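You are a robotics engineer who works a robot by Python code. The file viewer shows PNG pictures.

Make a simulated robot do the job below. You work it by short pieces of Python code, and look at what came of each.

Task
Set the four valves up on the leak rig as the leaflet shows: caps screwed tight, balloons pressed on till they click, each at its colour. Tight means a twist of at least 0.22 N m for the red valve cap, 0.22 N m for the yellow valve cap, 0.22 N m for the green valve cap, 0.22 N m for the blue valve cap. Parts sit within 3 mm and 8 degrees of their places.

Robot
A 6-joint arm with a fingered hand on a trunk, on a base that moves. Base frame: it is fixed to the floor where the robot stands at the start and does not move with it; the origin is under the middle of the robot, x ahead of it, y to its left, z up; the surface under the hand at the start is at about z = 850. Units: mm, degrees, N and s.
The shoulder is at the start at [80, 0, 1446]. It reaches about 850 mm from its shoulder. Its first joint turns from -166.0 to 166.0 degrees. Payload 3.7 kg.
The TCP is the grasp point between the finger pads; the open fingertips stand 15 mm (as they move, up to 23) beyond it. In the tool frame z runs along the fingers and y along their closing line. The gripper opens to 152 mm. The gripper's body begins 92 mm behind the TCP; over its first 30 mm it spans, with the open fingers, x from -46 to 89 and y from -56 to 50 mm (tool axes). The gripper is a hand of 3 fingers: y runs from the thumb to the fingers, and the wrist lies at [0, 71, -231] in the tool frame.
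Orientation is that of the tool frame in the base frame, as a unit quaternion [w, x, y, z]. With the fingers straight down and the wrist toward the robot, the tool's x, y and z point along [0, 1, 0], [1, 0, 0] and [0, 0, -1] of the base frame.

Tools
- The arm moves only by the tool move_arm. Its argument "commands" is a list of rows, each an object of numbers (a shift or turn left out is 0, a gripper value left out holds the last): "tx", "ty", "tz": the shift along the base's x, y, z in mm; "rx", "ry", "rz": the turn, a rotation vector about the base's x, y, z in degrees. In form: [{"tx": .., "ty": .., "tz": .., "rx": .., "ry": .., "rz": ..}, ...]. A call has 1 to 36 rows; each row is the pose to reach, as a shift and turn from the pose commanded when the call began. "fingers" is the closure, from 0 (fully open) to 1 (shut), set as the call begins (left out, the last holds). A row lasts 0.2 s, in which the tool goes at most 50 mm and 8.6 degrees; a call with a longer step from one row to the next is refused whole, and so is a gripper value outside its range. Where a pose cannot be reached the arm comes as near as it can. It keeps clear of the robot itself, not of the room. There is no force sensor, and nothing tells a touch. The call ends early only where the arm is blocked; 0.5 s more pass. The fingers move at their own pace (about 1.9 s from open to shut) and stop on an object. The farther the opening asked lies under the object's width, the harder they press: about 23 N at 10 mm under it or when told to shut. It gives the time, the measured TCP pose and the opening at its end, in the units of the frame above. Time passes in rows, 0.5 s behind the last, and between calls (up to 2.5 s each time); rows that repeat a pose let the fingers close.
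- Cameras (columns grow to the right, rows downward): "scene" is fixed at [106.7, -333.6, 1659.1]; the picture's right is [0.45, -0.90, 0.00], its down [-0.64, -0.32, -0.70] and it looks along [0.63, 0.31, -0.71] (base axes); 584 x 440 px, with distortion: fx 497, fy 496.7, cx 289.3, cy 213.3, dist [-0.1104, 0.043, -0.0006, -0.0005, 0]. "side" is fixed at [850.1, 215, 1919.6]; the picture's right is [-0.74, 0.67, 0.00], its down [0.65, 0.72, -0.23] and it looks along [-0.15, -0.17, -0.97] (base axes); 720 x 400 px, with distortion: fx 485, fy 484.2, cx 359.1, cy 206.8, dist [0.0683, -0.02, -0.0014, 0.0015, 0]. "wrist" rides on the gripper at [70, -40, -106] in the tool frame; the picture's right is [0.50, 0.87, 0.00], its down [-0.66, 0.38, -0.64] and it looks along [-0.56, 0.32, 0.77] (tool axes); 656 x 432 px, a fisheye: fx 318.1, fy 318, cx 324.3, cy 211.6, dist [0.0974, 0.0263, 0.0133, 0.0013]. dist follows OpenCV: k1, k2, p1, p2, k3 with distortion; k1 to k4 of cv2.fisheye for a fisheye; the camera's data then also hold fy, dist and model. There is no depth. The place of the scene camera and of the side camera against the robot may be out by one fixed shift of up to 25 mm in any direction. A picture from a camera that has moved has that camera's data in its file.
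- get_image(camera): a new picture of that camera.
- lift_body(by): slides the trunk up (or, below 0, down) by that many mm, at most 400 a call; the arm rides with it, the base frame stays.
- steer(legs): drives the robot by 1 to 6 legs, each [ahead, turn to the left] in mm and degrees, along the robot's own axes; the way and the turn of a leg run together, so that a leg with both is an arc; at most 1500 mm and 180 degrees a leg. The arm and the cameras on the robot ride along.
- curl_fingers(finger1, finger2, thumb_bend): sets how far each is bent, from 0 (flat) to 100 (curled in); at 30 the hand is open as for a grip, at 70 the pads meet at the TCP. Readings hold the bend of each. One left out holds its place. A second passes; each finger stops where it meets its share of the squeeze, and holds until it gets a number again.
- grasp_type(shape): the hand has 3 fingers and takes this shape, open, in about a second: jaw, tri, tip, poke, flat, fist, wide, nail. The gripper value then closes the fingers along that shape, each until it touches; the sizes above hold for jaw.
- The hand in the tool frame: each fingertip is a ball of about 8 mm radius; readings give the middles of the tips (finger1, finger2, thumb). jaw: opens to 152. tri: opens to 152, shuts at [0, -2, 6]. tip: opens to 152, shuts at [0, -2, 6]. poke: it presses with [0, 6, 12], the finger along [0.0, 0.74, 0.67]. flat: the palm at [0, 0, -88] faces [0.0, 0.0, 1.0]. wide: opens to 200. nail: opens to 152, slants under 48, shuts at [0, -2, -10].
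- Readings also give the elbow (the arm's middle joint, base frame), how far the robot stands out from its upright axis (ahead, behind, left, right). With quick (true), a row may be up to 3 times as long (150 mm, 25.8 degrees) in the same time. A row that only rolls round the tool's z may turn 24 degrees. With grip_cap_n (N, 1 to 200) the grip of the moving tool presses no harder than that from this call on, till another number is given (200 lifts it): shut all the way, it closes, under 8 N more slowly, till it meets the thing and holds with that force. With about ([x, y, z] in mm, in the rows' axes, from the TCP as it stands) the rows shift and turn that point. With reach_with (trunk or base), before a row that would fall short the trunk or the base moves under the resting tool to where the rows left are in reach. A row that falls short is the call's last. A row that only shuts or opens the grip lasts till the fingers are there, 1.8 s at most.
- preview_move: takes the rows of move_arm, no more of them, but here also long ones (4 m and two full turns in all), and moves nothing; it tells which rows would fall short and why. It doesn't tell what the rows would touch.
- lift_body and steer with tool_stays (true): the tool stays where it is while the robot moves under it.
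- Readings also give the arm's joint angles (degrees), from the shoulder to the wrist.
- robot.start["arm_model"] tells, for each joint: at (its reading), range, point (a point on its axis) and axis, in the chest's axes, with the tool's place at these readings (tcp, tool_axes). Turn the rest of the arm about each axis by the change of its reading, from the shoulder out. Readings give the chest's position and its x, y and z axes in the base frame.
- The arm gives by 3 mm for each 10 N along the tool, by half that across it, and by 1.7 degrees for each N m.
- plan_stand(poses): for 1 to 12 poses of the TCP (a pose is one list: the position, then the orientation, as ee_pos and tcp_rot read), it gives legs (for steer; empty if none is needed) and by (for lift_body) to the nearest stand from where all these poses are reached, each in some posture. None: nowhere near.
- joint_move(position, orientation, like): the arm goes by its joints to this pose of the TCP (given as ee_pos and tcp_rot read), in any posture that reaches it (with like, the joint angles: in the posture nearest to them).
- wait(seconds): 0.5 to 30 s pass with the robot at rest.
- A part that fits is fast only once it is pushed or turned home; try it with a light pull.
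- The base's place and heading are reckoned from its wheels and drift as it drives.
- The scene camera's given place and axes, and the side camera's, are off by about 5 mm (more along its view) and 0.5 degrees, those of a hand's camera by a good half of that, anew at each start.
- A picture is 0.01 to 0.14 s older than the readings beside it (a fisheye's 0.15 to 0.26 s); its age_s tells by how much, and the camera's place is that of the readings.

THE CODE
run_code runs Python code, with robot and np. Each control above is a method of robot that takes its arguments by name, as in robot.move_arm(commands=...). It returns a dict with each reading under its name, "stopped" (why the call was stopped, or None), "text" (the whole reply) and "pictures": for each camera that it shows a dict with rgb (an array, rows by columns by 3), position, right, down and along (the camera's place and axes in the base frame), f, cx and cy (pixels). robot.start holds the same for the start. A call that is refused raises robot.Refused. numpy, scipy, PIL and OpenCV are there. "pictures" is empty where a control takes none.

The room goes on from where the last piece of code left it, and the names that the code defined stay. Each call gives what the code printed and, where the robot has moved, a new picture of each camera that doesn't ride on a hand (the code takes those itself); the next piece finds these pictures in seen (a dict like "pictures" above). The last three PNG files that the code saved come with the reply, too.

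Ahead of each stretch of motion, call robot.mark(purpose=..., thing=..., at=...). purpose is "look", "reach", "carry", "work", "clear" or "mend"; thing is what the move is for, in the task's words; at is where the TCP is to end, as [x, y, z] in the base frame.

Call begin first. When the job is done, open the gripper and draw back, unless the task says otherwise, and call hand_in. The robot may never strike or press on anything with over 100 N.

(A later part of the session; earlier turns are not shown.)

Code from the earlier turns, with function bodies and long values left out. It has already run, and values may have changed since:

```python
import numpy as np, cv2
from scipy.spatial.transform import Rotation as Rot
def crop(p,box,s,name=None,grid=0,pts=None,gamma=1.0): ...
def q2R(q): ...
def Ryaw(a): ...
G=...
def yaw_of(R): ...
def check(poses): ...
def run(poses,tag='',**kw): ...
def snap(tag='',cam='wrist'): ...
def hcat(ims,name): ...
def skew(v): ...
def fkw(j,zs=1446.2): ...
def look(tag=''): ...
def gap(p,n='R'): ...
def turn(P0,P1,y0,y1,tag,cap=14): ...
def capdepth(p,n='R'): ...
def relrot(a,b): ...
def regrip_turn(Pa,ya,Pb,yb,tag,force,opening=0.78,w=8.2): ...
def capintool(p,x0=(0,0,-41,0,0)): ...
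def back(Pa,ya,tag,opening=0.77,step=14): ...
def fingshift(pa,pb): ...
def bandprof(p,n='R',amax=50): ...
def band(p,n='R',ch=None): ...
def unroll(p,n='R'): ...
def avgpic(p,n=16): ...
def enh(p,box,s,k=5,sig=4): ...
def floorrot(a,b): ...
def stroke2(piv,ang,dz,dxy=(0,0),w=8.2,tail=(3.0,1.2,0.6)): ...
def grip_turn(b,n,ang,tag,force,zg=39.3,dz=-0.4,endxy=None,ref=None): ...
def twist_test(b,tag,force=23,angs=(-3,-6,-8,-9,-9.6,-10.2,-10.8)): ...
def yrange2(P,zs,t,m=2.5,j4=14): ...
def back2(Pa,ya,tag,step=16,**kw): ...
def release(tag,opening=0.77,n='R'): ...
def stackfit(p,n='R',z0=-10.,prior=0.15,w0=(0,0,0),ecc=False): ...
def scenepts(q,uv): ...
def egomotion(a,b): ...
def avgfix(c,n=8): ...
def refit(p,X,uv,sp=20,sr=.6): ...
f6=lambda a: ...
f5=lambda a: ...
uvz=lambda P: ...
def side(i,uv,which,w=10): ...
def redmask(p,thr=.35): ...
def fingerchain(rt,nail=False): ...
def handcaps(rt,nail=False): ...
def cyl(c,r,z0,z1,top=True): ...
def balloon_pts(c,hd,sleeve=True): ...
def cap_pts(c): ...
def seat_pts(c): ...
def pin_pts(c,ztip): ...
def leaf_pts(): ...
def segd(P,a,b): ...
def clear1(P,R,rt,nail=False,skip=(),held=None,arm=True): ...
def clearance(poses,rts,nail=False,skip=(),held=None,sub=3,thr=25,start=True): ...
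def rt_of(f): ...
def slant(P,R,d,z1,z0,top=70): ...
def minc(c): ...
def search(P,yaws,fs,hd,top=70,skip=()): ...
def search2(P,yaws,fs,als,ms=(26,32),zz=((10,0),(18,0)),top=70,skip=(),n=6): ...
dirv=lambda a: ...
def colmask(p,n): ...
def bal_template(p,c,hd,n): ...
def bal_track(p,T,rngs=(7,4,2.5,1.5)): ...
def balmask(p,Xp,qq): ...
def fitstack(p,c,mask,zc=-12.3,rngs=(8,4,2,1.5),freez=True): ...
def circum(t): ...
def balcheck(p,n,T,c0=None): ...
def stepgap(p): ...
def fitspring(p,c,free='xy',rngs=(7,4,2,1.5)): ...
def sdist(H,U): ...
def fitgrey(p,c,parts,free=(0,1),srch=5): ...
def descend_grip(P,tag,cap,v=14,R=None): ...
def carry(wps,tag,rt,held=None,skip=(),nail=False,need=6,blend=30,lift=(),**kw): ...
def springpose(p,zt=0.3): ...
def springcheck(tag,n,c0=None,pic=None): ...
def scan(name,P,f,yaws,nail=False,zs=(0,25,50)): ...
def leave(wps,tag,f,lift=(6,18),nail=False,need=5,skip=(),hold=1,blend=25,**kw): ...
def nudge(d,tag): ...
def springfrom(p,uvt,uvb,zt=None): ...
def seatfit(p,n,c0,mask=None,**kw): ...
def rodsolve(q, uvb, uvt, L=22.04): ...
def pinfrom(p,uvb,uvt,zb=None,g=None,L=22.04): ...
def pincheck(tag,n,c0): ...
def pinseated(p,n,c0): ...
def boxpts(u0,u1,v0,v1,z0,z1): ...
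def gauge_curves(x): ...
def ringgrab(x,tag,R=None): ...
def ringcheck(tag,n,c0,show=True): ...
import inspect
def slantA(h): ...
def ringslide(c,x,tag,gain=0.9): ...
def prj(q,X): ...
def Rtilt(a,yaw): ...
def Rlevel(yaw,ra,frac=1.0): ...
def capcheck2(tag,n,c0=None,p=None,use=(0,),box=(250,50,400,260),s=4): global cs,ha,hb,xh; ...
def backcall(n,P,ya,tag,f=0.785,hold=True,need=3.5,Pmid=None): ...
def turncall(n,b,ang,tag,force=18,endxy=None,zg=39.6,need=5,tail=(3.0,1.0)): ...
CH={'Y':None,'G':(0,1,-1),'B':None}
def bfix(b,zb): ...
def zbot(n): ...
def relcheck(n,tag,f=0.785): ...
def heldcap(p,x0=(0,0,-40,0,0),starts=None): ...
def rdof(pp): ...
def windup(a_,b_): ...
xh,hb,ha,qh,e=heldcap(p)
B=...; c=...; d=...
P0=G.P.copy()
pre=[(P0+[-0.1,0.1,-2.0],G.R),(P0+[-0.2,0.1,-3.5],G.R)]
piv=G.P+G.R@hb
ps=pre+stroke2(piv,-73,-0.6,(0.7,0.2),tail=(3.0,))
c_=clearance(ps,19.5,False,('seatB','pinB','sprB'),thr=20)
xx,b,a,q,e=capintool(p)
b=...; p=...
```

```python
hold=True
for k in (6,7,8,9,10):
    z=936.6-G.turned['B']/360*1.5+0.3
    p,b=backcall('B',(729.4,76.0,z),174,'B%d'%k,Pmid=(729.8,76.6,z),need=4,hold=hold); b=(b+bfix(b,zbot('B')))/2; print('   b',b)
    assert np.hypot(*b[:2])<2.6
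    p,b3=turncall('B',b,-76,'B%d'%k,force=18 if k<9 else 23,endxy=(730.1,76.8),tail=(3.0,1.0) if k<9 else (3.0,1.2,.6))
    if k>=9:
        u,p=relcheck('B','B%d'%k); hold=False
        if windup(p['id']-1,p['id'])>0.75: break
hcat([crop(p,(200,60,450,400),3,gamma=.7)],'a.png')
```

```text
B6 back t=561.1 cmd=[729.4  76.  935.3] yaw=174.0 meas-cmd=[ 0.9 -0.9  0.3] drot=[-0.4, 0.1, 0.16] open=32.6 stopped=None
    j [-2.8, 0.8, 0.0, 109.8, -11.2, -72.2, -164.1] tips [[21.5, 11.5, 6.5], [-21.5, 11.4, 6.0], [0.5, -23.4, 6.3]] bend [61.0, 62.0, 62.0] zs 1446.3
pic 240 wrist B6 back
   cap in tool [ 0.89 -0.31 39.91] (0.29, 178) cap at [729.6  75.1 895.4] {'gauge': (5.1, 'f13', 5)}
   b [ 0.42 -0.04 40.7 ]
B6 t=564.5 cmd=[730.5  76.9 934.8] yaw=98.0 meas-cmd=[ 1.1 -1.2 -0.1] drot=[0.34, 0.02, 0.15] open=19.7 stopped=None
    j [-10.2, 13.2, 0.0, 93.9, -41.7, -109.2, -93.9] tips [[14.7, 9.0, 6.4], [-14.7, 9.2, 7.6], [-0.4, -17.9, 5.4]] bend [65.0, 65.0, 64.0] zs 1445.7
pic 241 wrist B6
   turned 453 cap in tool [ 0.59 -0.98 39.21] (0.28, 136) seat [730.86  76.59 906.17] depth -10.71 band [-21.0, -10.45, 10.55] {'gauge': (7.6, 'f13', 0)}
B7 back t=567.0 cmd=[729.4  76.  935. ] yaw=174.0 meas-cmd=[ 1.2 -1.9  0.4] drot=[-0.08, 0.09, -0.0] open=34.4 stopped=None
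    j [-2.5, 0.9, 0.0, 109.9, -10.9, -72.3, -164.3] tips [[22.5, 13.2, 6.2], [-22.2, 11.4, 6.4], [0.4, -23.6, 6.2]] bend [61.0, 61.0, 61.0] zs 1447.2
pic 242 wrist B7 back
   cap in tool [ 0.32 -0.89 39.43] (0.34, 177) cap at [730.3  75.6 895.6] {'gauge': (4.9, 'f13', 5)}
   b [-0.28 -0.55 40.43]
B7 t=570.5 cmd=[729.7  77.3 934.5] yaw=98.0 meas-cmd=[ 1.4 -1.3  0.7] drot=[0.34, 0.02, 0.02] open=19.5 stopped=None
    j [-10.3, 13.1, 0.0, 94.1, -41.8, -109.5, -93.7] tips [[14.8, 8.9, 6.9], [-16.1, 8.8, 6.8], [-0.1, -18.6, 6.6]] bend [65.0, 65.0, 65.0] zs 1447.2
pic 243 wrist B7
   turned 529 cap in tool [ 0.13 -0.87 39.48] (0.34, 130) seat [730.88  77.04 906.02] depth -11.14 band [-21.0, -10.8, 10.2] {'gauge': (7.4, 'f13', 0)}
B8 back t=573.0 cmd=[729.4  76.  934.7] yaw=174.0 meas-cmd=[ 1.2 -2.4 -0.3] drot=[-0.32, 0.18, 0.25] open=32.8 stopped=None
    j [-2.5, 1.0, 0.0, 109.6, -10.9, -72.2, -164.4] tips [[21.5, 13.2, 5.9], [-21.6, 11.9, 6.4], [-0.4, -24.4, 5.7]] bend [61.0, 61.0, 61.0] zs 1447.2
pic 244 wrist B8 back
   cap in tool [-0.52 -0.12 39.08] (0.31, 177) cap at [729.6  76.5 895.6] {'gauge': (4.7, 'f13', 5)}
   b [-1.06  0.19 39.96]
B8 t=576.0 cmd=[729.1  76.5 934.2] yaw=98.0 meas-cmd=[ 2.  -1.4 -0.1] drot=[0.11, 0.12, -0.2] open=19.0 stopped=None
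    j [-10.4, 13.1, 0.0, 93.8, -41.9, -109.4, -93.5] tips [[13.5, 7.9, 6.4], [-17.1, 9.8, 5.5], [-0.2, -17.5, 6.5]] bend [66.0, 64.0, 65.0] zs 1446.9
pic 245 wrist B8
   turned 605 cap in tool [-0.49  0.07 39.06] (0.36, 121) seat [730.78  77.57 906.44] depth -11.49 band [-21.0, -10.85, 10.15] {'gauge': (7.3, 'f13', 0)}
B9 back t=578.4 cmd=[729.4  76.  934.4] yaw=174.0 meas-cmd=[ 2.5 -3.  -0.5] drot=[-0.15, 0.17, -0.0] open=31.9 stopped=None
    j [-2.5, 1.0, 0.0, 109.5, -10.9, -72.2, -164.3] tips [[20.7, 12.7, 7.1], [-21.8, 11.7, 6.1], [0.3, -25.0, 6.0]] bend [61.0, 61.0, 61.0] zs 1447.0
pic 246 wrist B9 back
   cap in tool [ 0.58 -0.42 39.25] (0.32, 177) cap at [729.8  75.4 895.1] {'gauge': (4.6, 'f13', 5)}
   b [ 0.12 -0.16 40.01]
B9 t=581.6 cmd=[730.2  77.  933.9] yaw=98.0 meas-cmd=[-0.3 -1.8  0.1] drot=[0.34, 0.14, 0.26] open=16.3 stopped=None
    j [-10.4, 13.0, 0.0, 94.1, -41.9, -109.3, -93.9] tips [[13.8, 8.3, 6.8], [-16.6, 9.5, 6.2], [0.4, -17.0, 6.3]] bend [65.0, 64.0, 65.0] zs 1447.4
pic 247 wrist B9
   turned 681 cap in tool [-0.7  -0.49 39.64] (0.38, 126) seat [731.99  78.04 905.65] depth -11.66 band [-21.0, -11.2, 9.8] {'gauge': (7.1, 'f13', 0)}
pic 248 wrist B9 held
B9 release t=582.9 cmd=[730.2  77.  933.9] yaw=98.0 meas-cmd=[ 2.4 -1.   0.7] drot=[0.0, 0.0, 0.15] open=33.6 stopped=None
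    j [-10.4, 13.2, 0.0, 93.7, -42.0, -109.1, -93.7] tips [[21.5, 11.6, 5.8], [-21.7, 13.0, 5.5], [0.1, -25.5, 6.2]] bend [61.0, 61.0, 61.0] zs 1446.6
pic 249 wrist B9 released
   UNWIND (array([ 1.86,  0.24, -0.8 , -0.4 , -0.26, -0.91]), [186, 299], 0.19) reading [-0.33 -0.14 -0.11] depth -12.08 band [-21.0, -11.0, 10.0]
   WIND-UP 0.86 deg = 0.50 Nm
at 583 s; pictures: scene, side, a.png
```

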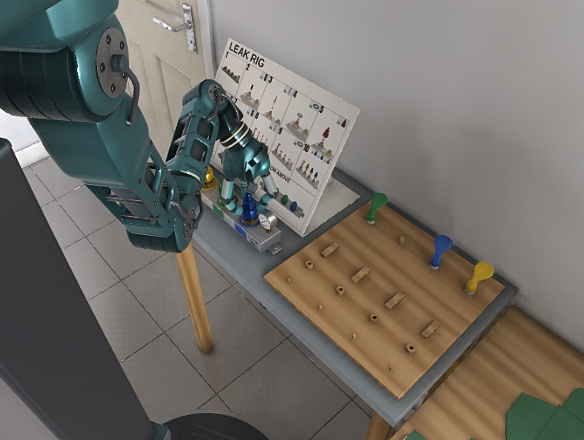

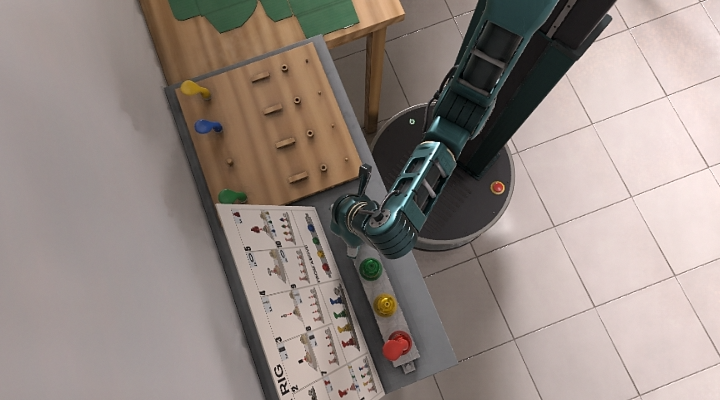

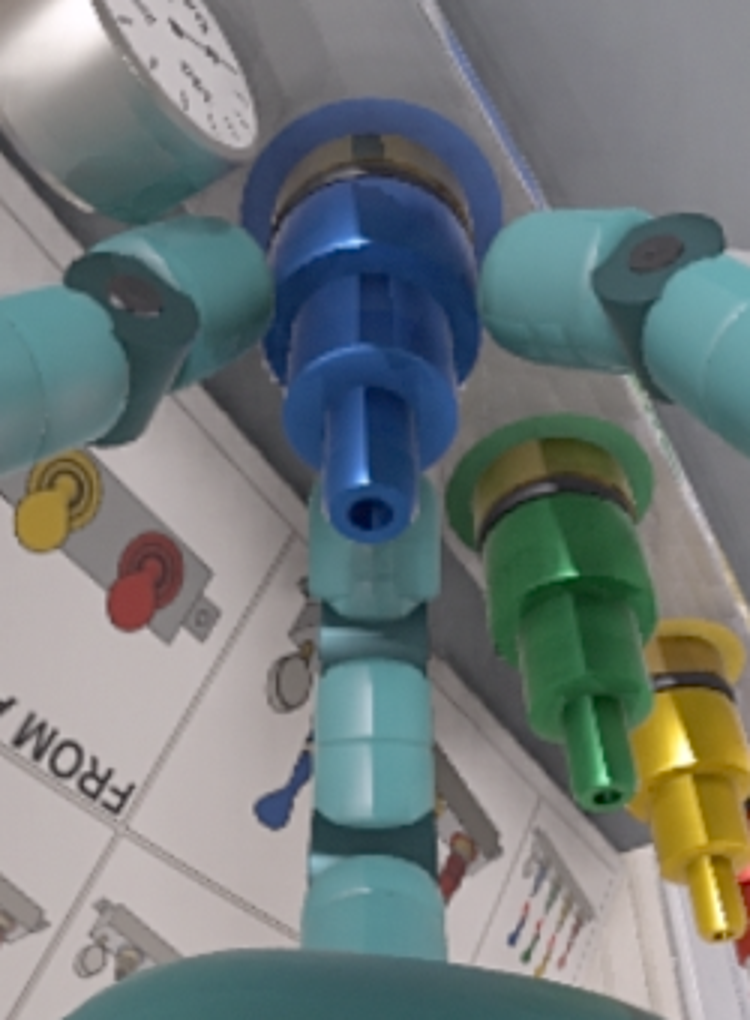

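```python
print(floorrot(248,249)); windup(247,245); windup(221,217); windup(196,192); windup(245,243); windup(217,215)
G.obs['capB']=cap_pts(np.array([730.2,76.5,892.3])); G.obs.pop('pinB',None); G.obs.pop('sprB',None)
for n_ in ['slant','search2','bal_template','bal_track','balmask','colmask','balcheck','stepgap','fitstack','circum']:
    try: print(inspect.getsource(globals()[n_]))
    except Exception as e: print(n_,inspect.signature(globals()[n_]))
print(G.bal)
print([(l[0],np.round(l[1],1).tolist(),round(yaw_of(l[2])%360,1),l[3].get('opening'),np.round(np.array(l[3]['ee_pos'])-l[1],1).tolist()) for l in G.log if 'bal' in l[0].lower()])
```

```text
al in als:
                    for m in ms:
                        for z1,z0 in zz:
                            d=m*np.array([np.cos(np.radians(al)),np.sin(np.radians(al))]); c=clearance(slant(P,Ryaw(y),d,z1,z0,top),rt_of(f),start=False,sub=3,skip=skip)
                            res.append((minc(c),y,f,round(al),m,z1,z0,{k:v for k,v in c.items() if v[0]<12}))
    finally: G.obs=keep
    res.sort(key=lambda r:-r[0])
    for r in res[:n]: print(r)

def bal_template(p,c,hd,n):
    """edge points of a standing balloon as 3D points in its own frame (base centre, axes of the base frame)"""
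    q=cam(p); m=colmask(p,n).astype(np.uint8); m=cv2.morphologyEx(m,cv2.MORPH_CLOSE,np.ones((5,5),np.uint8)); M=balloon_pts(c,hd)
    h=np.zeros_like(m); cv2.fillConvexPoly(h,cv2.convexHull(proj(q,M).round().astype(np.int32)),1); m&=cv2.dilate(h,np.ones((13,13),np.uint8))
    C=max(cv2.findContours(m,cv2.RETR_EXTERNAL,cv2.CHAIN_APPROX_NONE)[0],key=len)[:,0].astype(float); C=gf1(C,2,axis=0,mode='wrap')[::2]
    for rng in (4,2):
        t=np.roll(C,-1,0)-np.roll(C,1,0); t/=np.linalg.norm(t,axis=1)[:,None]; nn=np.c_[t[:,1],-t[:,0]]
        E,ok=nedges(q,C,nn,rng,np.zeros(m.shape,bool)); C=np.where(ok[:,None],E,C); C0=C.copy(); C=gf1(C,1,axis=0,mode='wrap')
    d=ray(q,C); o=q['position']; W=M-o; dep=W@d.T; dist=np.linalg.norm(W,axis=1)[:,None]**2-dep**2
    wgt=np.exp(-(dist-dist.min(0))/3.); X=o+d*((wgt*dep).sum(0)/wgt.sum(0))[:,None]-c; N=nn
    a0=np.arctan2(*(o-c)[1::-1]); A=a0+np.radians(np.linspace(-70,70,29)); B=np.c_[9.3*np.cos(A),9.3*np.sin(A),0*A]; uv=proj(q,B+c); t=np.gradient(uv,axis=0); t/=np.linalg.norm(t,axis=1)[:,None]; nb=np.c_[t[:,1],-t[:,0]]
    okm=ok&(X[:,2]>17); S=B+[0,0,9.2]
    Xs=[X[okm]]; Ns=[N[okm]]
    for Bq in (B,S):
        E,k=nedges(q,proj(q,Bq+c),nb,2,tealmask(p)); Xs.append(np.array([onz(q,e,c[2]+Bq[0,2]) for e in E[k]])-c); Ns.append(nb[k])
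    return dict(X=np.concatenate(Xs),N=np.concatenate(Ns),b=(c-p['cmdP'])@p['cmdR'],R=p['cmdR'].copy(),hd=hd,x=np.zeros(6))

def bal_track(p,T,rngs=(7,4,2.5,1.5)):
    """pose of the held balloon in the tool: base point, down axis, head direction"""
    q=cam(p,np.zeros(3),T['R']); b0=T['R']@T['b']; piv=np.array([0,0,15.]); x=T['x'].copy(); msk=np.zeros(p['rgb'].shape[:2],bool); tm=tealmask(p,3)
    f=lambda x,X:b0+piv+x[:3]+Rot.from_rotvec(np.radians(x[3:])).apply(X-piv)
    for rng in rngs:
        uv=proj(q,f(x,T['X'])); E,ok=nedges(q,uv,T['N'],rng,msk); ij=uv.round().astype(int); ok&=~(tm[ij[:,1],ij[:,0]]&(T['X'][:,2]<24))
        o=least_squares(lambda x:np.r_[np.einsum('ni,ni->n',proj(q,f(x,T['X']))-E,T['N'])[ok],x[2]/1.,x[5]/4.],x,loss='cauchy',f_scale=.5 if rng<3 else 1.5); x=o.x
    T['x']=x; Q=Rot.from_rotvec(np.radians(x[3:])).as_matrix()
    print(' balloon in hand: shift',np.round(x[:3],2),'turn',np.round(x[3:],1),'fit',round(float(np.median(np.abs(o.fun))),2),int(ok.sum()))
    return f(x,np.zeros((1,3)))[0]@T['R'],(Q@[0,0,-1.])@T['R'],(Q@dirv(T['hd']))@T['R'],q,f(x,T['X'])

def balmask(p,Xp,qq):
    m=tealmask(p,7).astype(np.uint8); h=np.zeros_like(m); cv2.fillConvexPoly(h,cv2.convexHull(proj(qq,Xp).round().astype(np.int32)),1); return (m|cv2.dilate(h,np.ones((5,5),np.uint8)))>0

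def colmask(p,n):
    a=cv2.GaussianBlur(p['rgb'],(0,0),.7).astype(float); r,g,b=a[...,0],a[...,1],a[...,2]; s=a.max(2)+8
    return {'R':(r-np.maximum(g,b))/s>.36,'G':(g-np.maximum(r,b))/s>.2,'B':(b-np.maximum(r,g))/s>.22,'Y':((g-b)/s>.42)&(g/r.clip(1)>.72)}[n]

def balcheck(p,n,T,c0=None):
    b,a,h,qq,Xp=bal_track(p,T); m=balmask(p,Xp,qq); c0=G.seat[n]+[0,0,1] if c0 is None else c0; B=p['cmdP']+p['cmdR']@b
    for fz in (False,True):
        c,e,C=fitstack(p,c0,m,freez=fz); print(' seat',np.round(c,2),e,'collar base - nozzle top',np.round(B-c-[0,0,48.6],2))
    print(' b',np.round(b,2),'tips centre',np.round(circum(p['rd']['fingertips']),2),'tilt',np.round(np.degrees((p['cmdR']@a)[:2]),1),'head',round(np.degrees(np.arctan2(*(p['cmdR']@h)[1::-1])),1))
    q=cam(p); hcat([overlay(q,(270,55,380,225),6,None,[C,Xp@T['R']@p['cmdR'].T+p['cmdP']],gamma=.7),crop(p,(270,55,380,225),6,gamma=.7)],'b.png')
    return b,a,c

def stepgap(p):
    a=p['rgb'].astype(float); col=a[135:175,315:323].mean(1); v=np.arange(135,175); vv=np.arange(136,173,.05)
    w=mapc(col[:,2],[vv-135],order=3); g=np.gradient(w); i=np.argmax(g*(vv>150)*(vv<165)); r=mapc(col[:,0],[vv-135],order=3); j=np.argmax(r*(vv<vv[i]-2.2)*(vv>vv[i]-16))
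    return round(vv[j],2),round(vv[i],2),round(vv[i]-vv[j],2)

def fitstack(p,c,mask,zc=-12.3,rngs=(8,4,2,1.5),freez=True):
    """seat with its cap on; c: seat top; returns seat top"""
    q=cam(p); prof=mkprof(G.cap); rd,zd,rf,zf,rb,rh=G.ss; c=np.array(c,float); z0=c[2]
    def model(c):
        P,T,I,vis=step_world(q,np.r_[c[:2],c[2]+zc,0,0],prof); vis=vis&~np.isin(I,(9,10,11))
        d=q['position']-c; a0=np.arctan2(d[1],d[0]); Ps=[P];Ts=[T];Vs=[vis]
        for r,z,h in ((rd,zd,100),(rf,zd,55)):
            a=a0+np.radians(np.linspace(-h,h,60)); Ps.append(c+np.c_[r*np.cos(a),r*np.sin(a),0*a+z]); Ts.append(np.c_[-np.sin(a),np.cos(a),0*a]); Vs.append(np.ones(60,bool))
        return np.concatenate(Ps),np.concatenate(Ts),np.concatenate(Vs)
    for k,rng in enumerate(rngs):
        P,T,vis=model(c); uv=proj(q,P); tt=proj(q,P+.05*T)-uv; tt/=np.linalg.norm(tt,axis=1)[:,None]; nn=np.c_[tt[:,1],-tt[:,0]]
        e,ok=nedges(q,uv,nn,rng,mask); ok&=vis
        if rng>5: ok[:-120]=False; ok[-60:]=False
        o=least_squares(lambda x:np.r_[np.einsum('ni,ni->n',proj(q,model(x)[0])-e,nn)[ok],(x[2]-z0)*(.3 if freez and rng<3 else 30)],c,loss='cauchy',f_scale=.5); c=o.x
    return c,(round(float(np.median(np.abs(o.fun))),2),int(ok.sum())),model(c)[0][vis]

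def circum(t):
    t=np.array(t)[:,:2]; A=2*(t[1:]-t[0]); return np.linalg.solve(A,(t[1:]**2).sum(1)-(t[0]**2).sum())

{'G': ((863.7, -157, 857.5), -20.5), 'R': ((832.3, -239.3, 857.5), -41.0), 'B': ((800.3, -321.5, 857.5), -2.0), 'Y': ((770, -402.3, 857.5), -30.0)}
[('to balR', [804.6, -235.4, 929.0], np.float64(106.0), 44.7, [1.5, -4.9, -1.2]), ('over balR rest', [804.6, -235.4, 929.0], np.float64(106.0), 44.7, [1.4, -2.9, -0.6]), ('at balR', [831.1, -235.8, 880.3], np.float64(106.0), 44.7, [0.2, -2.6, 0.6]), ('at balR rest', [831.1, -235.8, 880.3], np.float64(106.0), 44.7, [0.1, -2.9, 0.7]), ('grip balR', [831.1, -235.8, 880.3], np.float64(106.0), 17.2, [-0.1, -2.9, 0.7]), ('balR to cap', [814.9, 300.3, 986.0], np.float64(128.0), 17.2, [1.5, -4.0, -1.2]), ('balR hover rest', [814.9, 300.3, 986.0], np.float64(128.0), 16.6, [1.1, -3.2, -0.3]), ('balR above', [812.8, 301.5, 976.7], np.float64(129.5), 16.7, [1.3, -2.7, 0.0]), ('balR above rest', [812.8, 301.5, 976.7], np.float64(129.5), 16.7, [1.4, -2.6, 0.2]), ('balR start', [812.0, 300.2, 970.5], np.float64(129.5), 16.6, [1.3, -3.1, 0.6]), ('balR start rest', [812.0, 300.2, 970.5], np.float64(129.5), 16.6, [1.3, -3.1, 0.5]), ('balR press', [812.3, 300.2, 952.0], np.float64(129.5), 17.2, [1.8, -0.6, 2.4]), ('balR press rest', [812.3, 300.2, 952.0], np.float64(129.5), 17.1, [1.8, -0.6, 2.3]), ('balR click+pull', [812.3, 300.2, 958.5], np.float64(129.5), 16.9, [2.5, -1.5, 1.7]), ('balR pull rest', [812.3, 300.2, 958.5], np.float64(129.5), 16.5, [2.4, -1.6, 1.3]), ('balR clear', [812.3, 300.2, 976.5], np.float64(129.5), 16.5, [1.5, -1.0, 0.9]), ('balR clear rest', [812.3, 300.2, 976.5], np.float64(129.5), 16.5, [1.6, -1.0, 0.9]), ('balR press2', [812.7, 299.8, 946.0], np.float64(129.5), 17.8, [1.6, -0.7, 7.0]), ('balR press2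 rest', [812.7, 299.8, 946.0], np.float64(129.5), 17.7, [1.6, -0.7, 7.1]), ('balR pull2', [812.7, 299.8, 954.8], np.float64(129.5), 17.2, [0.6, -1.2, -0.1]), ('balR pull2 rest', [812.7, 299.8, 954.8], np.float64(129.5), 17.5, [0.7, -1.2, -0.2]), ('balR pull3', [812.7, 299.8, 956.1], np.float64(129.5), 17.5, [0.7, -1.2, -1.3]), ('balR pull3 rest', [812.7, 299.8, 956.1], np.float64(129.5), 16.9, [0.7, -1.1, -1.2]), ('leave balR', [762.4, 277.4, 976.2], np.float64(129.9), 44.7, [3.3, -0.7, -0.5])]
at 583 s; pictures: none, as the robot has not moved
```

```python
print(floorrot(248,249))
for nm,a_,b_ in (('B9 vs B8',247,245),('B8 vs B7',245,243),('G8 vs G7',221,217),('G7 vs G6',217,215),('Y12 vs Y11',196,192),('Y11 vs Y10',192,190)): print(nm,end=''); windup(a_,b_)
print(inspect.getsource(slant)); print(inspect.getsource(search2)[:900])
```

```text
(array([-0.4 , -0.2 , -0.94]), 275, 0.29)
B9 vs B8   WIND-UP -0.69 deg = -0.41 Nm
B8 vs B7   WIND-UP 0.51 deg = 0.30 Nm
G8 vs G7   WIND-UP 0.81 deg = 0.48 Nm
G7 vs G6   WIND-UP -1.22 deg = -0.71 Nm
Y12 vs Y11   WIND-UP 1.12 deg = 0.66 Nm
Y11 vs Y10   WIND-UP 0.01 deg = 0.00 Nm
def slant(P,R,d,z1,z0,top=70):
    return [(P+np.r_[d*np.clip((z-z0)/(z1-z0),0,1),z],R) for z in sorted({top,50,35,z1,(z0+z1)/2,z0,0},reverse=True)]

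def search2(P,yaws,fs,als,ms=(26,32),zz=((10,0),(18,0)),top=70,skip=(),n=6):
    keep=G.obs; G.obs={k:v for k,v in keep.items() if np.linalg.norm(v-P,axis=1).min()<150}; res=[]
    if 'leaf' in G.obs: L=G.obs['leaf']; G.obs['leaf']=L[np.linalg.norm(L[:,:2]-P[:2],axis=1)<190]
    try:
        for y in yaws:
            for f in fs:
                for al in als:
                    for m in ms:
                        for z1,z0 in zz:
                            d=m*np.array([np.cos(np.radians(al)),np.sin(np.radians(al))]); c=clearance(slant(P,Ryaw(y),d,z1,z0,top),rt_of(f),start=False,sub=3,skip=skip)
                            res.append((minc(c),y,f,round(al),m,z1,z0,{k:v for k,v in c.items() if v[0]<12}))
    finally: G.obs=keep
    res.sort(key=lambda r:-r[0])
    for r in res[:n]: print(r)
at 583 s; pictures: none, as the robot has not moved
```

```python
def camfk(ref,i):
    ra_,rb_=G.pics[ref]['rd'],G.pics[i]['rd']; Fa,Fb=[fkw(r_['joint angles'],r_['chest position'][2]) for r_ in (ra_,rb_)]
    eg=egomotion(ref,i); fr=floorrot(ref,i); fk_=np.degrees(Rot.from_matrix(Fb[1]@Fa[1].T).as_rotvec())
    print(i,G.pics[i]['tag'].ljust(14),'t',rb_.get('time',rb_.get('t')),'age',G.pics[i]['age_s'],'cam z %.2f (floor %.2f n%d) fk z %.2f  cam-fk %.2f'%(eg[0][5],fr[0][2],fr[1],fk_[2],eg[0][5]-fk_[2]),'| xy',np.round(eg[0][3:5]-fk_[:2],2),'fit',eg[2])
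print(G.pics[249]['rd'].keys())
for i in (174,176,178,180,182,184,186,188,190,192,193,196,197,198): camfk(194,i)
print()
for i in (207,209,211,213,215,217,218,221,222,223): camfk(219,i)
print()
for i in (233,235,237,239,241,243,245,247,248): camfk(249,i)
```

```text
dict_keys(['stopped', 'text', 't', 'ee_pos', 'tcp_rot', 'opening', 'shape', 'bend', 'fingertips', 'joint angles', 'elbow', "joints allow a turn about the tool's z of", 'trunk travel left (down, up)', 'robot x, y, heading', 'stands out', 'chest position', 'chest axes'])
174 Y2             t 400.1 age 0.234 cam z 1.68 (floor 1.68 n288) fk z -0.15  cam-fk 1.83 | xy [-0.23 -0.07] fit 0.18
176 Y3             t 404.8 age 0.229 cam z 1.09 (floor 1.10 n289) fk z -0.27  cam-fk 1.36 | xy [-0.39 -0.21] fit 0.28
178 Y4             t 409.8 age 0.225 cam z 1.50 (floor 1.52 n270) fk z -0.07  cam-fk 1.57 | xy [-0.24 -0.18] fit 0.19
180 Y5             t 414.5 age 0.237 cam z 0.81 (floor 0.83 n275) fk z -0.03  cam-fk 0.84 | xy [-0.2   0.05] fit 0.21
182 Y6             t 419.5 age 0.215 cam z 2.12 (floor 2.09 n238) fk z 0.29  cam-fk 1.83 | xy [-0.01  0.05] fit 1.2
184 Y7             t 424.5 age 0.21 cam z -0.22 (floor -0.20 n373) fk z -0.30  cam-fk 0.08 | xy [-0.06  0.09] fit 0.16
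186 Y8             t 429.4 age 0.222 cam z 0.05 (floor 0.08 n352) fk z -0.06  cam-fk 0.11 | xy [-0.09 -0.06] fit 0.17
188 Y9             t 434.1 age 0.235 cam z 1.05 (floor 1.07 n302) fk z 0.18  cam-fk 0.87 | xy [-0.36 -0.11] fit 0.12
190 Y10            t 439.3 age 0.229 cam z 0.05 (floor 0.07 n286) fk z -0.09  cam-fk 0.14 | xy [-0.1  -0.06] fit 0.17
192 Y11            t 444.4 age 0.208 cam z 0.04 (floor 0.06 n268) fk z -0.11  cam-fk 0.15 | xy [ 0.05 -0.05] fit 0.18
193 Y11 held       t 444.4 age 0.208 cam z 0.05 (floor 0.06 n270) fk z -0.11  cam-fk 0.16 | xy [ 0.06 -0.06] fit 0.32
196 Y12            t 450.0 age 0.236 cam z 1.49 (floor 1.49 n279) fk z 0.22  cam-fk 1.27 | xy [0.15 0.07] fit 0.38
197 Y12 held       t 450.0 age 0.236 cam z 1.49 (floor 1.49 n258) fk z 0.22  cam-fk 1.27 | xy [0.15 0.06] fit 0.21
198 Y12 released   t 451.1 age 0.235 cam z 0.32 (floor 0.31 n299) fk z 0.40  cam-fk -0.08 | xy [-0.08  0.11] fit 0.15

207 G2             t 477.8 age 0.216 cam z 0.63 (floor 0.66 n249) fk z 0.11  cam-fk 0.52 | xy [-0.11 -0.3 ] fit 0.19
209 G3             t 484.1 age 0.209 cam z 0.92 (floor 0.91 n268) fk z -0.05  cam-fk 0.97 | xy [-0.51  0.09] fit 0.16
211 G4             t 489.9 age 0.237 cam z 1.41 (floor 1.39 n277) fk z -0.07  cam-fk 1.48 | xy [ 0.28 -0.14] fit 0.36
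213 G5             t 495.9 age 0.231 cam z 2.12 (floor 2.09 n249) fk z 0.17  cam-fk 1.95 | xy [-0.06 -0.28] fit 0.47
215 G6             t 501.6 age 0.226 cam z 1.33 (floor 1.33 n278) fk z -0.07  cam-fk 1.40 | xy [-0.41  0.16] fit 0.39
217 G7             t 507.6 age 0.22 cam z 0.66 (floor 0.67 n301) fk z 0.47  cam-fk 0.19 | xy [-0.08  0.08] fit 0.13
218 G7 held        t 507.6 age 0.22 cam z 0.66 (floor 0.67 n286) fk z 0.47  cam-fk 0.19 | xy [-0.08  0.08] fit 0.18
221 G8             t 513.8 age 0.207 cam z 1.20 (floor 1.19 n312) fk z 0.20  cam-fk 1.00 | xy [-0.2   0.05] fit 0.15
222 G8 held        t 513.8 age 0.207 cam z 1.20 (floor 1.19 n297) fk z 0.20  cam-fk 1.00 | xy [-0.2   0.05] fit 0.14
223 G8 released    t 515.0 age 0.206 cam z 0.16 (floor 0.13 n315) fk z 0.13  cam-fk 0.03 | xy [-0.1   0.03] fit 0.26

233 B2             t 541.7 age 0.231 cam z 1.43 (floor 1.42 n218) fk z -0.32  cam-fk 1.75 | xy [-0.18 -0.18] fit 0.16
235 B3             t 547.5 age 0.208 cam z 0.08 (floor 0.08 n228) fk z -0.06  cam-fk 0.14 | xy [ 0.15 -0.11] fit 0.31
237 B4             t 553.1 age 0.219 cam z 1.38 (floor 1.38 n242) fk z -0.15  cam-fk 1.53 | xy [0.21 0.27] fit 0.27
239 B5             t 558.7 age 0.231 cam z 0.05 (floor 0.05 n360) fk z -0.25  cam-fk 0.30 | xy [-0.23  0.05] fit 0.26
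241 B6             t 564.5 age 0.225 cam z 2.23 (floor 2.19 n218) fk z -0.02  cam-fk 2.25 | xy [-0.19  0.13] fit 0.43
243 B7             t 570.5 age 0.219 cam z 0.76 (floor 0.77 n232) fk z -0.30  cam-fk 1.06 | xy [-0.38  0.09] fit 0.19
245 B8             t 576.0 age 0.214 cam z 1.24 (floor 1.21 n245) fk z -0.32  cam-fk 1.56 | xy [-0.04 -0.04] fit 0.15
247 B9             t 581.6 age 0.209 cam z 0.91 (floor 0.94 n282) fk z 0.05  cam-fk 0.86 | xy [0.29 0.11] fit 0.24
248 B9 held        t 581.6 age 0.209 cam z 0.91 (floor 0.95 n272) fk z 0.05  cam-fk 0.86 | xy [0.28 0.12] fit 0.2
at 583 s; pictures: none, as the robot has not moved
```

```python
for i in (46,49,52,55,58,63,64,67,68,73,74,75,79,80,81,84,85,86): 
    try: camfk(76,i)
    except Exception as ex: print(i,ex)
print(G.pics[247]['rd']['text'][:900])
```

```text
46 turn1          t 99.7 age 0.218 cam z -0.10 (floor -0.12 n181) fk z 5.96  cam-fk -6.06 | xy [-3.54 -1.31] fit 0.76
49 turn2          t 108.1 age 0.226 cam z -0.16 (floor -0.19 n238) fk z 3.82  cam-fk -3.98 | xy [ 0.06 -0.1 ] fit 0.43
52 turn3          t 118.1 age 0.21 cam z -0.10 (floor -0.14 n237) fk z 3.91  cam-fk -4.01 | xy [-0.04  0.02] fit 0.75
55 turn4          t 126.7 age 0.208 cam z -0.48 (floor -0.51 n244) fk z 3.52  cam-fk -4.00 | xy [ 0.08 -0.13] fit 0.65
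58 turn5          t 134.8 age 0.234 cam z -0.41 (floor -0.41 n237) fk z 3.68  cam-fk -4.09 | xy [ 0.02 -0.02] fit 0.35
63 turn6 now      t 145.0 age 0.207 cam z -0.17 (floor -0.20 n225) fk z 3.78  cam-fk -3.95 | xy [-0.04 -0.04] fit 0.33
64 turn6          t 145.5 age 0.217 cam z -0.21 (floor -0.23 n229) fk z 3.79  cam-fk -4.00 | xy [ 0.03 -0.06] fit 0.47
67 turn7          t 153.1 age 0.219 cam z 0.45 (floor 0.46 n199) fk z 4.05  cam-fk -3.60 | xy [-0.34 -0.2 ] fit 0.87
68 turn7 rest     t 153.7 age 0.229 cam z -0.00 (floor -0.02 n223) fk z 3.97  cam-fk -3.97 | xy [ 0.04 -0.03] fit 0.38
73 turn8 now      t 164.7 age 0.228 cam z -0.06 (floor -0.07 n318) fk z -0.10  cam-fk 0.04 | xy [-0.12  0.03] fit 0.13
74 turn8          t 165.2 age 0.204 cam z -0.04 (floor -0.06 n301) fk z -0.01  cam-fk -0.03 | xy [-0.05  0.06] fit 0.31
75 R before release t 165.2 age 0.204 cam z -0.05 (floor -0.05 n305) fk z -0.01  cam-fk -0.04 | xy [-0.06  0.08] fit 0.23
79 turn9          t 173.4 age 0.236 cam z 0.48 (floor 0.48 n211) fk z 4.06  cam-fk -3.58 | xy [0.32 0.03] fit 0.55
80 turn9 held     t 173.4 age 0.236 cam z 0.49 (floor 0.47 n220) fk z 4.06  cam-fk -3.57 | xy [ 0.32 -0.  ] fit 0.32
81 turn9 released t 175.5 age 0.218 cam z -0.01 (floor -0.08 n215) fk z 3.98  cam-fk -3.99 | xy [ 0.07 -0.03] fit 0.43
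84 turn10         t 181.9 age 0.228 cam z 0.71 (floor 0.66 n198) fk z 3.91  cam-fk -3.20 | xy [ 0.19 -0.03] fit 0.65
85 turn10 held    t 181.9 age 0.228 cam z 0.63 (floor 0.69 n191) fk z 3.91  cam-fk -3.28 | xy [0.16 0.09] fit 1.35
86 turn10 released t 183.0 age 0.227 cam z -0.15 (floor -0.24 n193) fk z 3.92  cam-fk -4.07 | xy [ 0.02 -0.05] fit 0.56
t: 581.6
ee_pos: [729.9, 75.2, 934.0]
tcp_rot: [-0.001, -0.072, 0.997, 0.003]
opening: 16.3
shape: tri
bend: [65.0, 64.0, 65.0]
fingertips: [[13.8, 8.3, 6.8], [-16.6, 9.5, 6.2], [0.4, -17.0, 6.3]]
joint angles: [-10.4, 13.0, 0.0, 94.1, -41.9, -109.3, -93.9]
elbow: [473.7, 63.0, 1120.4]
joints allow a turn about the tool's z of: [10.0, -80.0]
trunk travel left (down, up): [-806.0, 34.0]
robot x, y, heading: [290.6, 19.1, 7.6]
stands out: [502.0, 268.0, 304.0, 304.0]
chest position: [287.6, 19.5, 1447.4]
chest axes: [[0.9912, 0.1327, 0.001], [-0.1327, 0.9912, 0.0001], [-0.001, -0.0002, 1.0]]
at 583 s; pictures: none, as the robot has not moved
```

```python
def rz_of(r):
    a=np.degrees(Rot.from_matrix(q2R(r['tcp_rot'])@G.R.T).as_rotvec())[2]; F=fkw(r['joint angles'],r['chest position'][2]); return round(a,2),round(np.degrees(Rot.from_matrix(F[1]@G.R.T).as_rotvec())[2],2)
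def relcheck2(n,tag,f=0.785):
    p0=look(tag+' held'); r0=G.last
    run([(G.P.copy(),G.R.copy())],tag+' release',fingers=f); p1=snap(tag+' released'); r1=G.last
    eg=egomotion(p0['id'],p1['id']); z0,z1=rz_of(r0),rz_of(r1)
    print('   AT REST: cam',eg[0][3:],'| heading lag held (reading,fk)',z0,'released',z1,'| twist by cam %.2f Nm, by fk %.2f Nm'%(-eg[0][5]/1.7,(z0[1]-z1[1])/1.7),'| depth',stackfit(p0,n,z0=-11)[0][3],stackfit(p1,n,z0=-11)[0][3],'band',[float(v) for v in band(p1,n,ch=CH[n])]); return -eg[0][5],p1
robot.mark(purpose='work',thing='screw the blue valve cap tight',at=G.P.tolist())
k=10; z=936.6-G.turned['B']/360*1.5+0.3
p,b=backcall('B',(729.6,75.9,z),174,'B%d'%k,Pmid=(729.8,76.6,z),need=4,hold=False); b=(b+bfix(b,zbot('B')))/2; print('   b',b,rz_of(G.last))
p,b3=turncall('B',b,-76,'B%d'%k,force=23,endxy=(730.1,76.8),tail=(3.0,1.2,.6)); print(rz_of(G.last))
u,p=relcheck2('B','B%d'%k)
hcat([crop(p,(250,70,400,260),4,gamma=.7),crop(G.pics[249],(250,70,400,260),4,gamma=.7)],'a.png')
```

```text
Traceback (most recent call last):
  File "code266", line 10, in <module>
    p,b=backcall('B',(729.6,75.9,z),174,'B%d'%k,Pmid=(729.8,76.6,z),need=4,hold=False); b=(b+bfix(b,zbot('B')))/2; print('   b',b,rz_of(G.last))
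        ~~~~~~~~^^^^^^^^^^^^^^^^^^^^^^^^^^^^^^^^^^^^^^^^^^^^^^^^^^^^^^^^^^^^^^^^^^^^^^
  File "code232", line 7, in backcall
    c_=clearance(rows,rt_of(f),False,('seat'+n,'pin'+n,'spr'+n),thr=12,start=False); m=check(rows).min(); assert minc(c_)>=need and m>=2,(c_,m)
                                                                                                                 ^^^^^^^^^^^^^^^^^^^^^^^
AssertionError: ({'capB': (2.6, 'th3', 4), 'gauge': (4.3, 'f13', 4)}, np.float64(8.0))
at 583 s; pictures: none, as the robot has not moved
```

```python
def backcall(n,P,ya,tag,f=0.785,hold=True,need=3.5,Pmid=None):
    y0=yaw_of(G.R)%360; P=np.array(P,float); Pm=np.array(P if Pmid is None else Pmid,float)
    rows=[(G.P.copy(),G.R.copy())] if hold else []
    rows+=[(Pm,Ryaw(y0+5))]; k=int(np.ceil((ya-y0-10)/19))
    rows+=[(Pm,Ryaw(y0+5+(ya-y0-10)*i/k)) for i in range(1,k+1)]+[(P,Ryaw(ya))]
    c_=clearance(rows,rt_of(f),False,('seat'+n,'pin'+n,'spr'+n,'cap'+n,'bal'+n),thr=12,start=False); m=check(rows).min(); assert minc(c_)>=need and m>=2,(c_,m)
    run(rows,tag+' back',fingers=f); p=snap(tag+' back'); xx,b,a,q,e=capintool(p); print('   cap in tool',np.round(b,2),e,'cap at',np.round(G.P+G.R@b,1),c_); return p,b
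def turncall(n,b,ang,tag,force=18,endxy=None,zg=39.6,need=5,tail=(3.0,1.0)):
    P0,R_=G.P.copy(),G.R.copy(); piv=P0+R_@b; d=(0,0) if endxy is None else np.array(endxy)-piv[:2]
    rows=[(P0,R_)]+stroke2(piv,ang,-abs(ang)/360*1.5-0.2,d,tail=tail)
    c_=clearance(rows,20,False,('seat'+n,'pin'+n,'spr'+n,'cap'+n,'bal'+n),thr=12,start=False); m=check(rows).min(); assert minc(c_)>=need and m>=2,(c_,m)
    run(rows,tag,fingers=1.0,grip_cap_n=force); p=snap(tag); xx,b3,a,q,e=capintool(p); sf=stackfit(p,n,z0=-11)[0]; bd=band(p,n,ch=CH[n])
    G.turned[n]+=abs(ang); G.hist[n].append((G.turned[n],p['id'],sf[3],bd[2]))
    print('   turned',G.turned[n],'cap in tool',np.round(b3,2),e,'seat',sf[:3],'depth',sf[3],'band',[float(v) for v in bd],'heading lag',rz_of(G.last),c_); return p,b3
p,b=backcall('B',(729.6,75.9,z),174,'B%d'%k,Pmid=(729.8,76.6,z),need=4,hold=False); b=(b+bfix(b,zbot('B')))/2; print('   b',b,rz_of(G.last))
p,b3=turncall('B',b,-76,'B%d'%k,force=23,endxy=(730.1,76.8),tail=(3.0,1.2,.6))
u,p=relcheck2('B','B%d'%k)
hcat([crop(p,(250,70,400,260),4,gamma=.7),crop(G.pics[249],(250,70,400,260),4,gamma=.7)],'a.png')
```

```text
B10 back t=584.5 cmd=[729.6  75.9 934.1] yaw=174.0 meas-cmd=[ 1.3 -0.5 -0.6] drot=[-0.17, -0.15, -0.0] open=33.6 stopped=None
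    j [-2.5, 0.6, 0.0, 109.7, -11.0, -71.6, -164.1] tips [[20.8, 11.7, 6.3], [-21.7, 13.0, 5.5], [0.1, -25.5, 6.2]] bend [61.0, 61.0, 61.0] zs 1446.6
pic 250 wrist B10 back
   cap in tool [ 0.56 -0.24 38.87] (0.26, 172) cap at [729.8  75.3 895.2] {'gauge': (4.3, 'f13', 4)}
   b [ 0.03  0.06 39.73] (np.float64(-0.0), np.float64(0.05))
B10 t=587.6 cmd=[730.1  76.7 933.5] yaw=98.0 meas-cmd=[-0.4 -0.5  0.3] drot=[0.45, 0.15, 0.15] open=18.2 stopped=None
    j [-10.1, 13.0, 0.0, 94.0, -41.6, -109.3, -94.0] tips [[13.7, 8.1, 7.0], [-17.2, 9.6, 7.3], [-0.2, -16.9, 5.9]] bend [65.0, 64.0, 64.0] zs 1446.3
pic 251 wrist B10
   turned 757 cap in tool [-0.36 -0.79 39.71] (0.29, 131) seat [731.31  76.91 905.92] depth -12.24 band [-21.0, -11.6, 9.4] heading lag (np.float64(0.15), np.float64(0.2)) {'gauge': (6.8, 'f13', 0)}
   rest rd-cmd [-0.44 -0.54  0.25] [ 0.56  0.15 -0.09] fk-cmd [ 1.22 -0.85  0.42] open 18.2 [[13.7, 8.1, 7.0], [-17.2, 9.6, 7.3], [-0.2, -16.9, 5.9]]
pic 252 wrist B10 held
B10 release t=589.2 cmd=[730.1  76.7 933.5] yaw=98.0 meas-cmd=[ 1.4 -2.   0.7] drot=[0.23, 0.02, 0.02] open=32.2 stopped=None
    j [-10.2, 13.1, 0.0, 93.8, -41.9, -109.2, -93.8] tips [[22.0, 13.4, 6.2], [-21.8, 12.0, 8.2], [-0.4, -25.2, 6.1]] bend [61.0, 61.0, 61.0] zs 1446.2
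pic 253 wrist B10 released
   AT REST: cam [-0.38 -0.14  0.04] | heading lag held (reading,fk) (np.float64(-0.09), np.float64(-0.07)) released (np.float64(0.02), np.float64(0.12)) | twist by cam -0.02 Nm, by fk -0.11 Nm | depth -12.16 -12.1 band [-21.0, -11.5, 9.5]
at 589 s; pictures: scene, side, a.png
```

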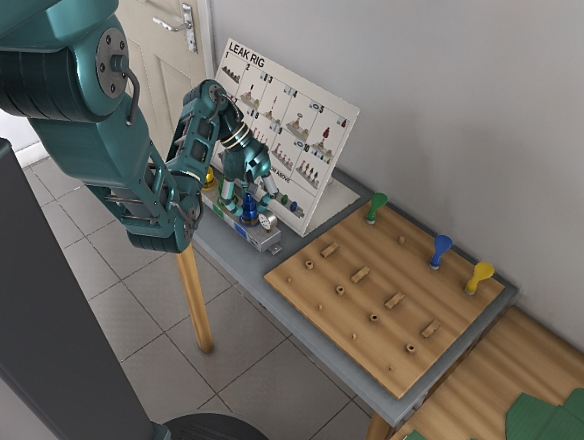

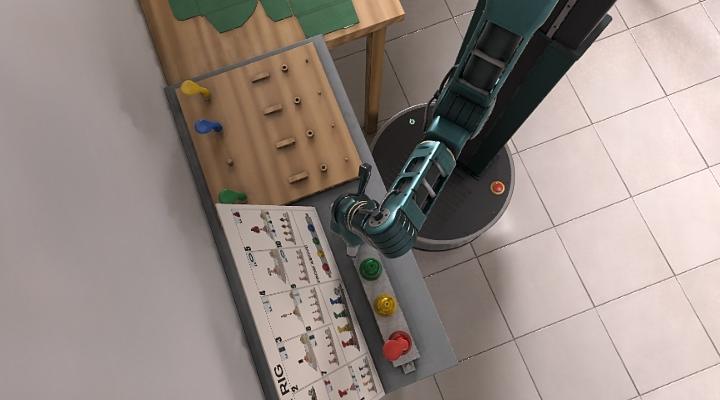

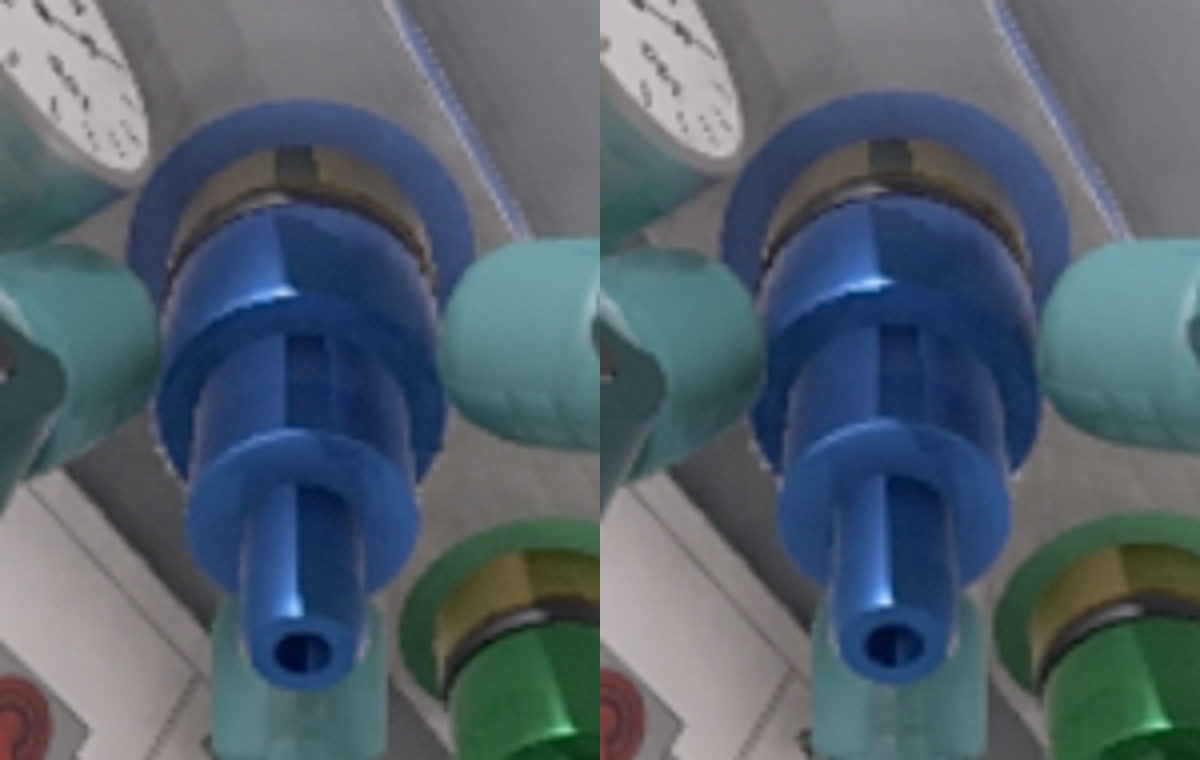

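```python
hold=False
for k in (11,12,13):
    z=936.6-G.turned['B']/360*1.5+0.5
    p,b=backcall('B',(729.6,75.9,z),173,'B%d'%k,Pmid=(729.8,76.6,z),need=3.8,hold=hold); b=(b+bfix(b,zbot('B')))/2; print('   b',b,rz_of(G.last))
    assert np.hypot(*b[:2])<2.6
    p,b3=turncall('B',b,-75,'B%d'%k,force=23,endxy=(730.3,76.8),tail=(3.0,1.2,.6)); hold=True
    if rz_of(G.last)[1]>0.5: break
hcat([crop(p,(250,70,400,260),4,gamma=.7),crop(G.pics[252],(250,70,400,260),4,gamma=.7)],'a.png')
```

```text
B11 back t=590.9 cmd=[729.6  75.9 933.9] yaw=173.0 meas-cmd=[ 1.4 -2.1 -0.7] drot=[-0.24, 0.1, -0.06] open=32.4 stopped=None
    j [-2.7, 0.9, 0.0, 109.6, -11.7, -72.3, -163.0] tips [[22.0, 11.0, 5.7], [-21.1, 12.4, 7.4], [-0.4, -25.2, 6.1]] bend [61.0, 61.0, 61.0] zs 1446.2
pic 254 wrist B11 back
   cap in tool [ 0.38 -0.78 39.61] (0.32, 180) cap at [730.3  75.4 894.3] {'gauge': (4.5, 'f13', 4)}
   b [ 0.02 -0.57 40.22] (np.float64(-0.06), np.float64(0.04))
B11 t=594.0 cmd=[730.2  77.4 933.4] yaw=98.0 meas-cmd=[-0.2 -1.8 -0.5] drot=[0.34, 0.02, 0.38] open=19.2 stopped=None
    j [-10.3, 12.9, 0.0, 94.0, -41.6, -109.1, -93.8] tips [[14.0, 8.4, 5.8], [-15.8, 8.8, 6.5], [-0.3, -17.8, 5.6]] bend [66.0, 64.0, 64.0] zs 1445.3
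pic 255 wrist B11
   turned 832 cap in tool [-0.27 -1.43 38.29] (0.4, 126) seat [733.09  77.87 907.12] depth -12.39 band [-21.0, -11.6, 9.4] heading lag (np.float64(0.38), np.float64(0.37)) {'gauge': (7.0, 'f13', 0)}
B12 back t=596.5 cmd=[729.6  75.9 933.6] yaw=173.0 meas-cmd=[ 1.1 -1.4 -1.2] drot=[0.01, 0.16, -0.06] open=33.0 stopped=None
    j [-2.6, 0.8, 0.0, 109.4, -11.5, -72.0, -163.0] tips [[21.5, 12.2, 6.1], [-20.7, 12.2, 5.9], [0.8, -25.2, 6.9]] bend [61.0, 61.0, 61.0] zs 1446.4
pic 256 wrist B12 back
   cap in tool [-0.17 -0.56 39.86] (0.36, 180) cap at [730.2  76.  893.8] {'gauge': (4.3, 'f13', 5)}
   b [-0.38 -0.44 40.21] (np.float64(-0.06), np.float64(0.06))
B12 t=600.2 cmd=[729.9  77.2 933.1] yaw=98.0 meas-cmd=[ 0.8 -1.4 -0.1] drot=[0.47, -0.2, 0.15] open=18.3 stopped=None
    j [-10.3, 13.0, 0.0, 93.8, -41.7, -109.0, -93.6] tips [[14.6, 8.8, 6.2], [-16.6, 9.3, 5.7], [-0.3, -16.8, 6.6]] bend [65.0, 65.0, 65.0] zs 1445.0
pic 257 wrist B12
   turned 907 cap in tool [-0.17 -0.91 38.95] (0.35, 128) seat [731.21  77.83 906.82] depth -12.81 band [-21.0, -12.2, 8.8] heading lag (np.float64(0.15), np.float64(0.25)) {'gauge': (6.8, 'f13', 0)}
B13 back t=602.7 cmd=[729.6  75.9 933.3] yaw=173.0 meas-cmd=[ 0.2 -1.8  0.1] drot=[-0.16, 0.01, 0.11] open=34.3 stopped=None
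    j [-2.7, 0.7, 0.0, 109.6, -11.6, -72.0, -163.2] tips [[22.0, 13.2, 5.7], [-21.0, 12.2, 6.0], [-0.2, -23.7, 6.1]] bend [61.0, 61.0, 61.0] zs 1447.1
pic 258 wrist B13 back
   cap in tool [-0.89 -0.37 40.04] (0.3, 184) cap at [730.1  76.7 893.3] {'gauge': (4.2, 'f13', 5)}
   b [-1.35 -0.12 40.79] (np.float64(0.11), np.float64(0.28))
B13 t=606.2 cmd=[728.9  76.7 932.8] yaw=98.0 meas-cmd=[-0.  -1.8  0.3] drot=[0.47, -0.08, -0.09] open=20.4 stopped=None
    j [-10.1, 12.8, 0.0, 94.2, -41.5, -109.2, -93.5] tips [[12.6, 7.4, 5.9], [-18.9, 10.2, 6.0], [-0.4, -16.3, 5.3]] bend [66.0, 64.0, 64.0] zs 1446.7
pic 259 wrist B13
   turned 982 cap in tool [-1.61 -0.59 38.68] (0.45, 124) seat [732.83  78.75 906.76] depth -12.85 band [-21.0, -12.05, 8.95] heading lag (np.float64(-0.09), np.float64(-0.09)) {'gauge': (6.6, 'f13', 0)}
at 606 s; pictures: scene, side, a.png
```

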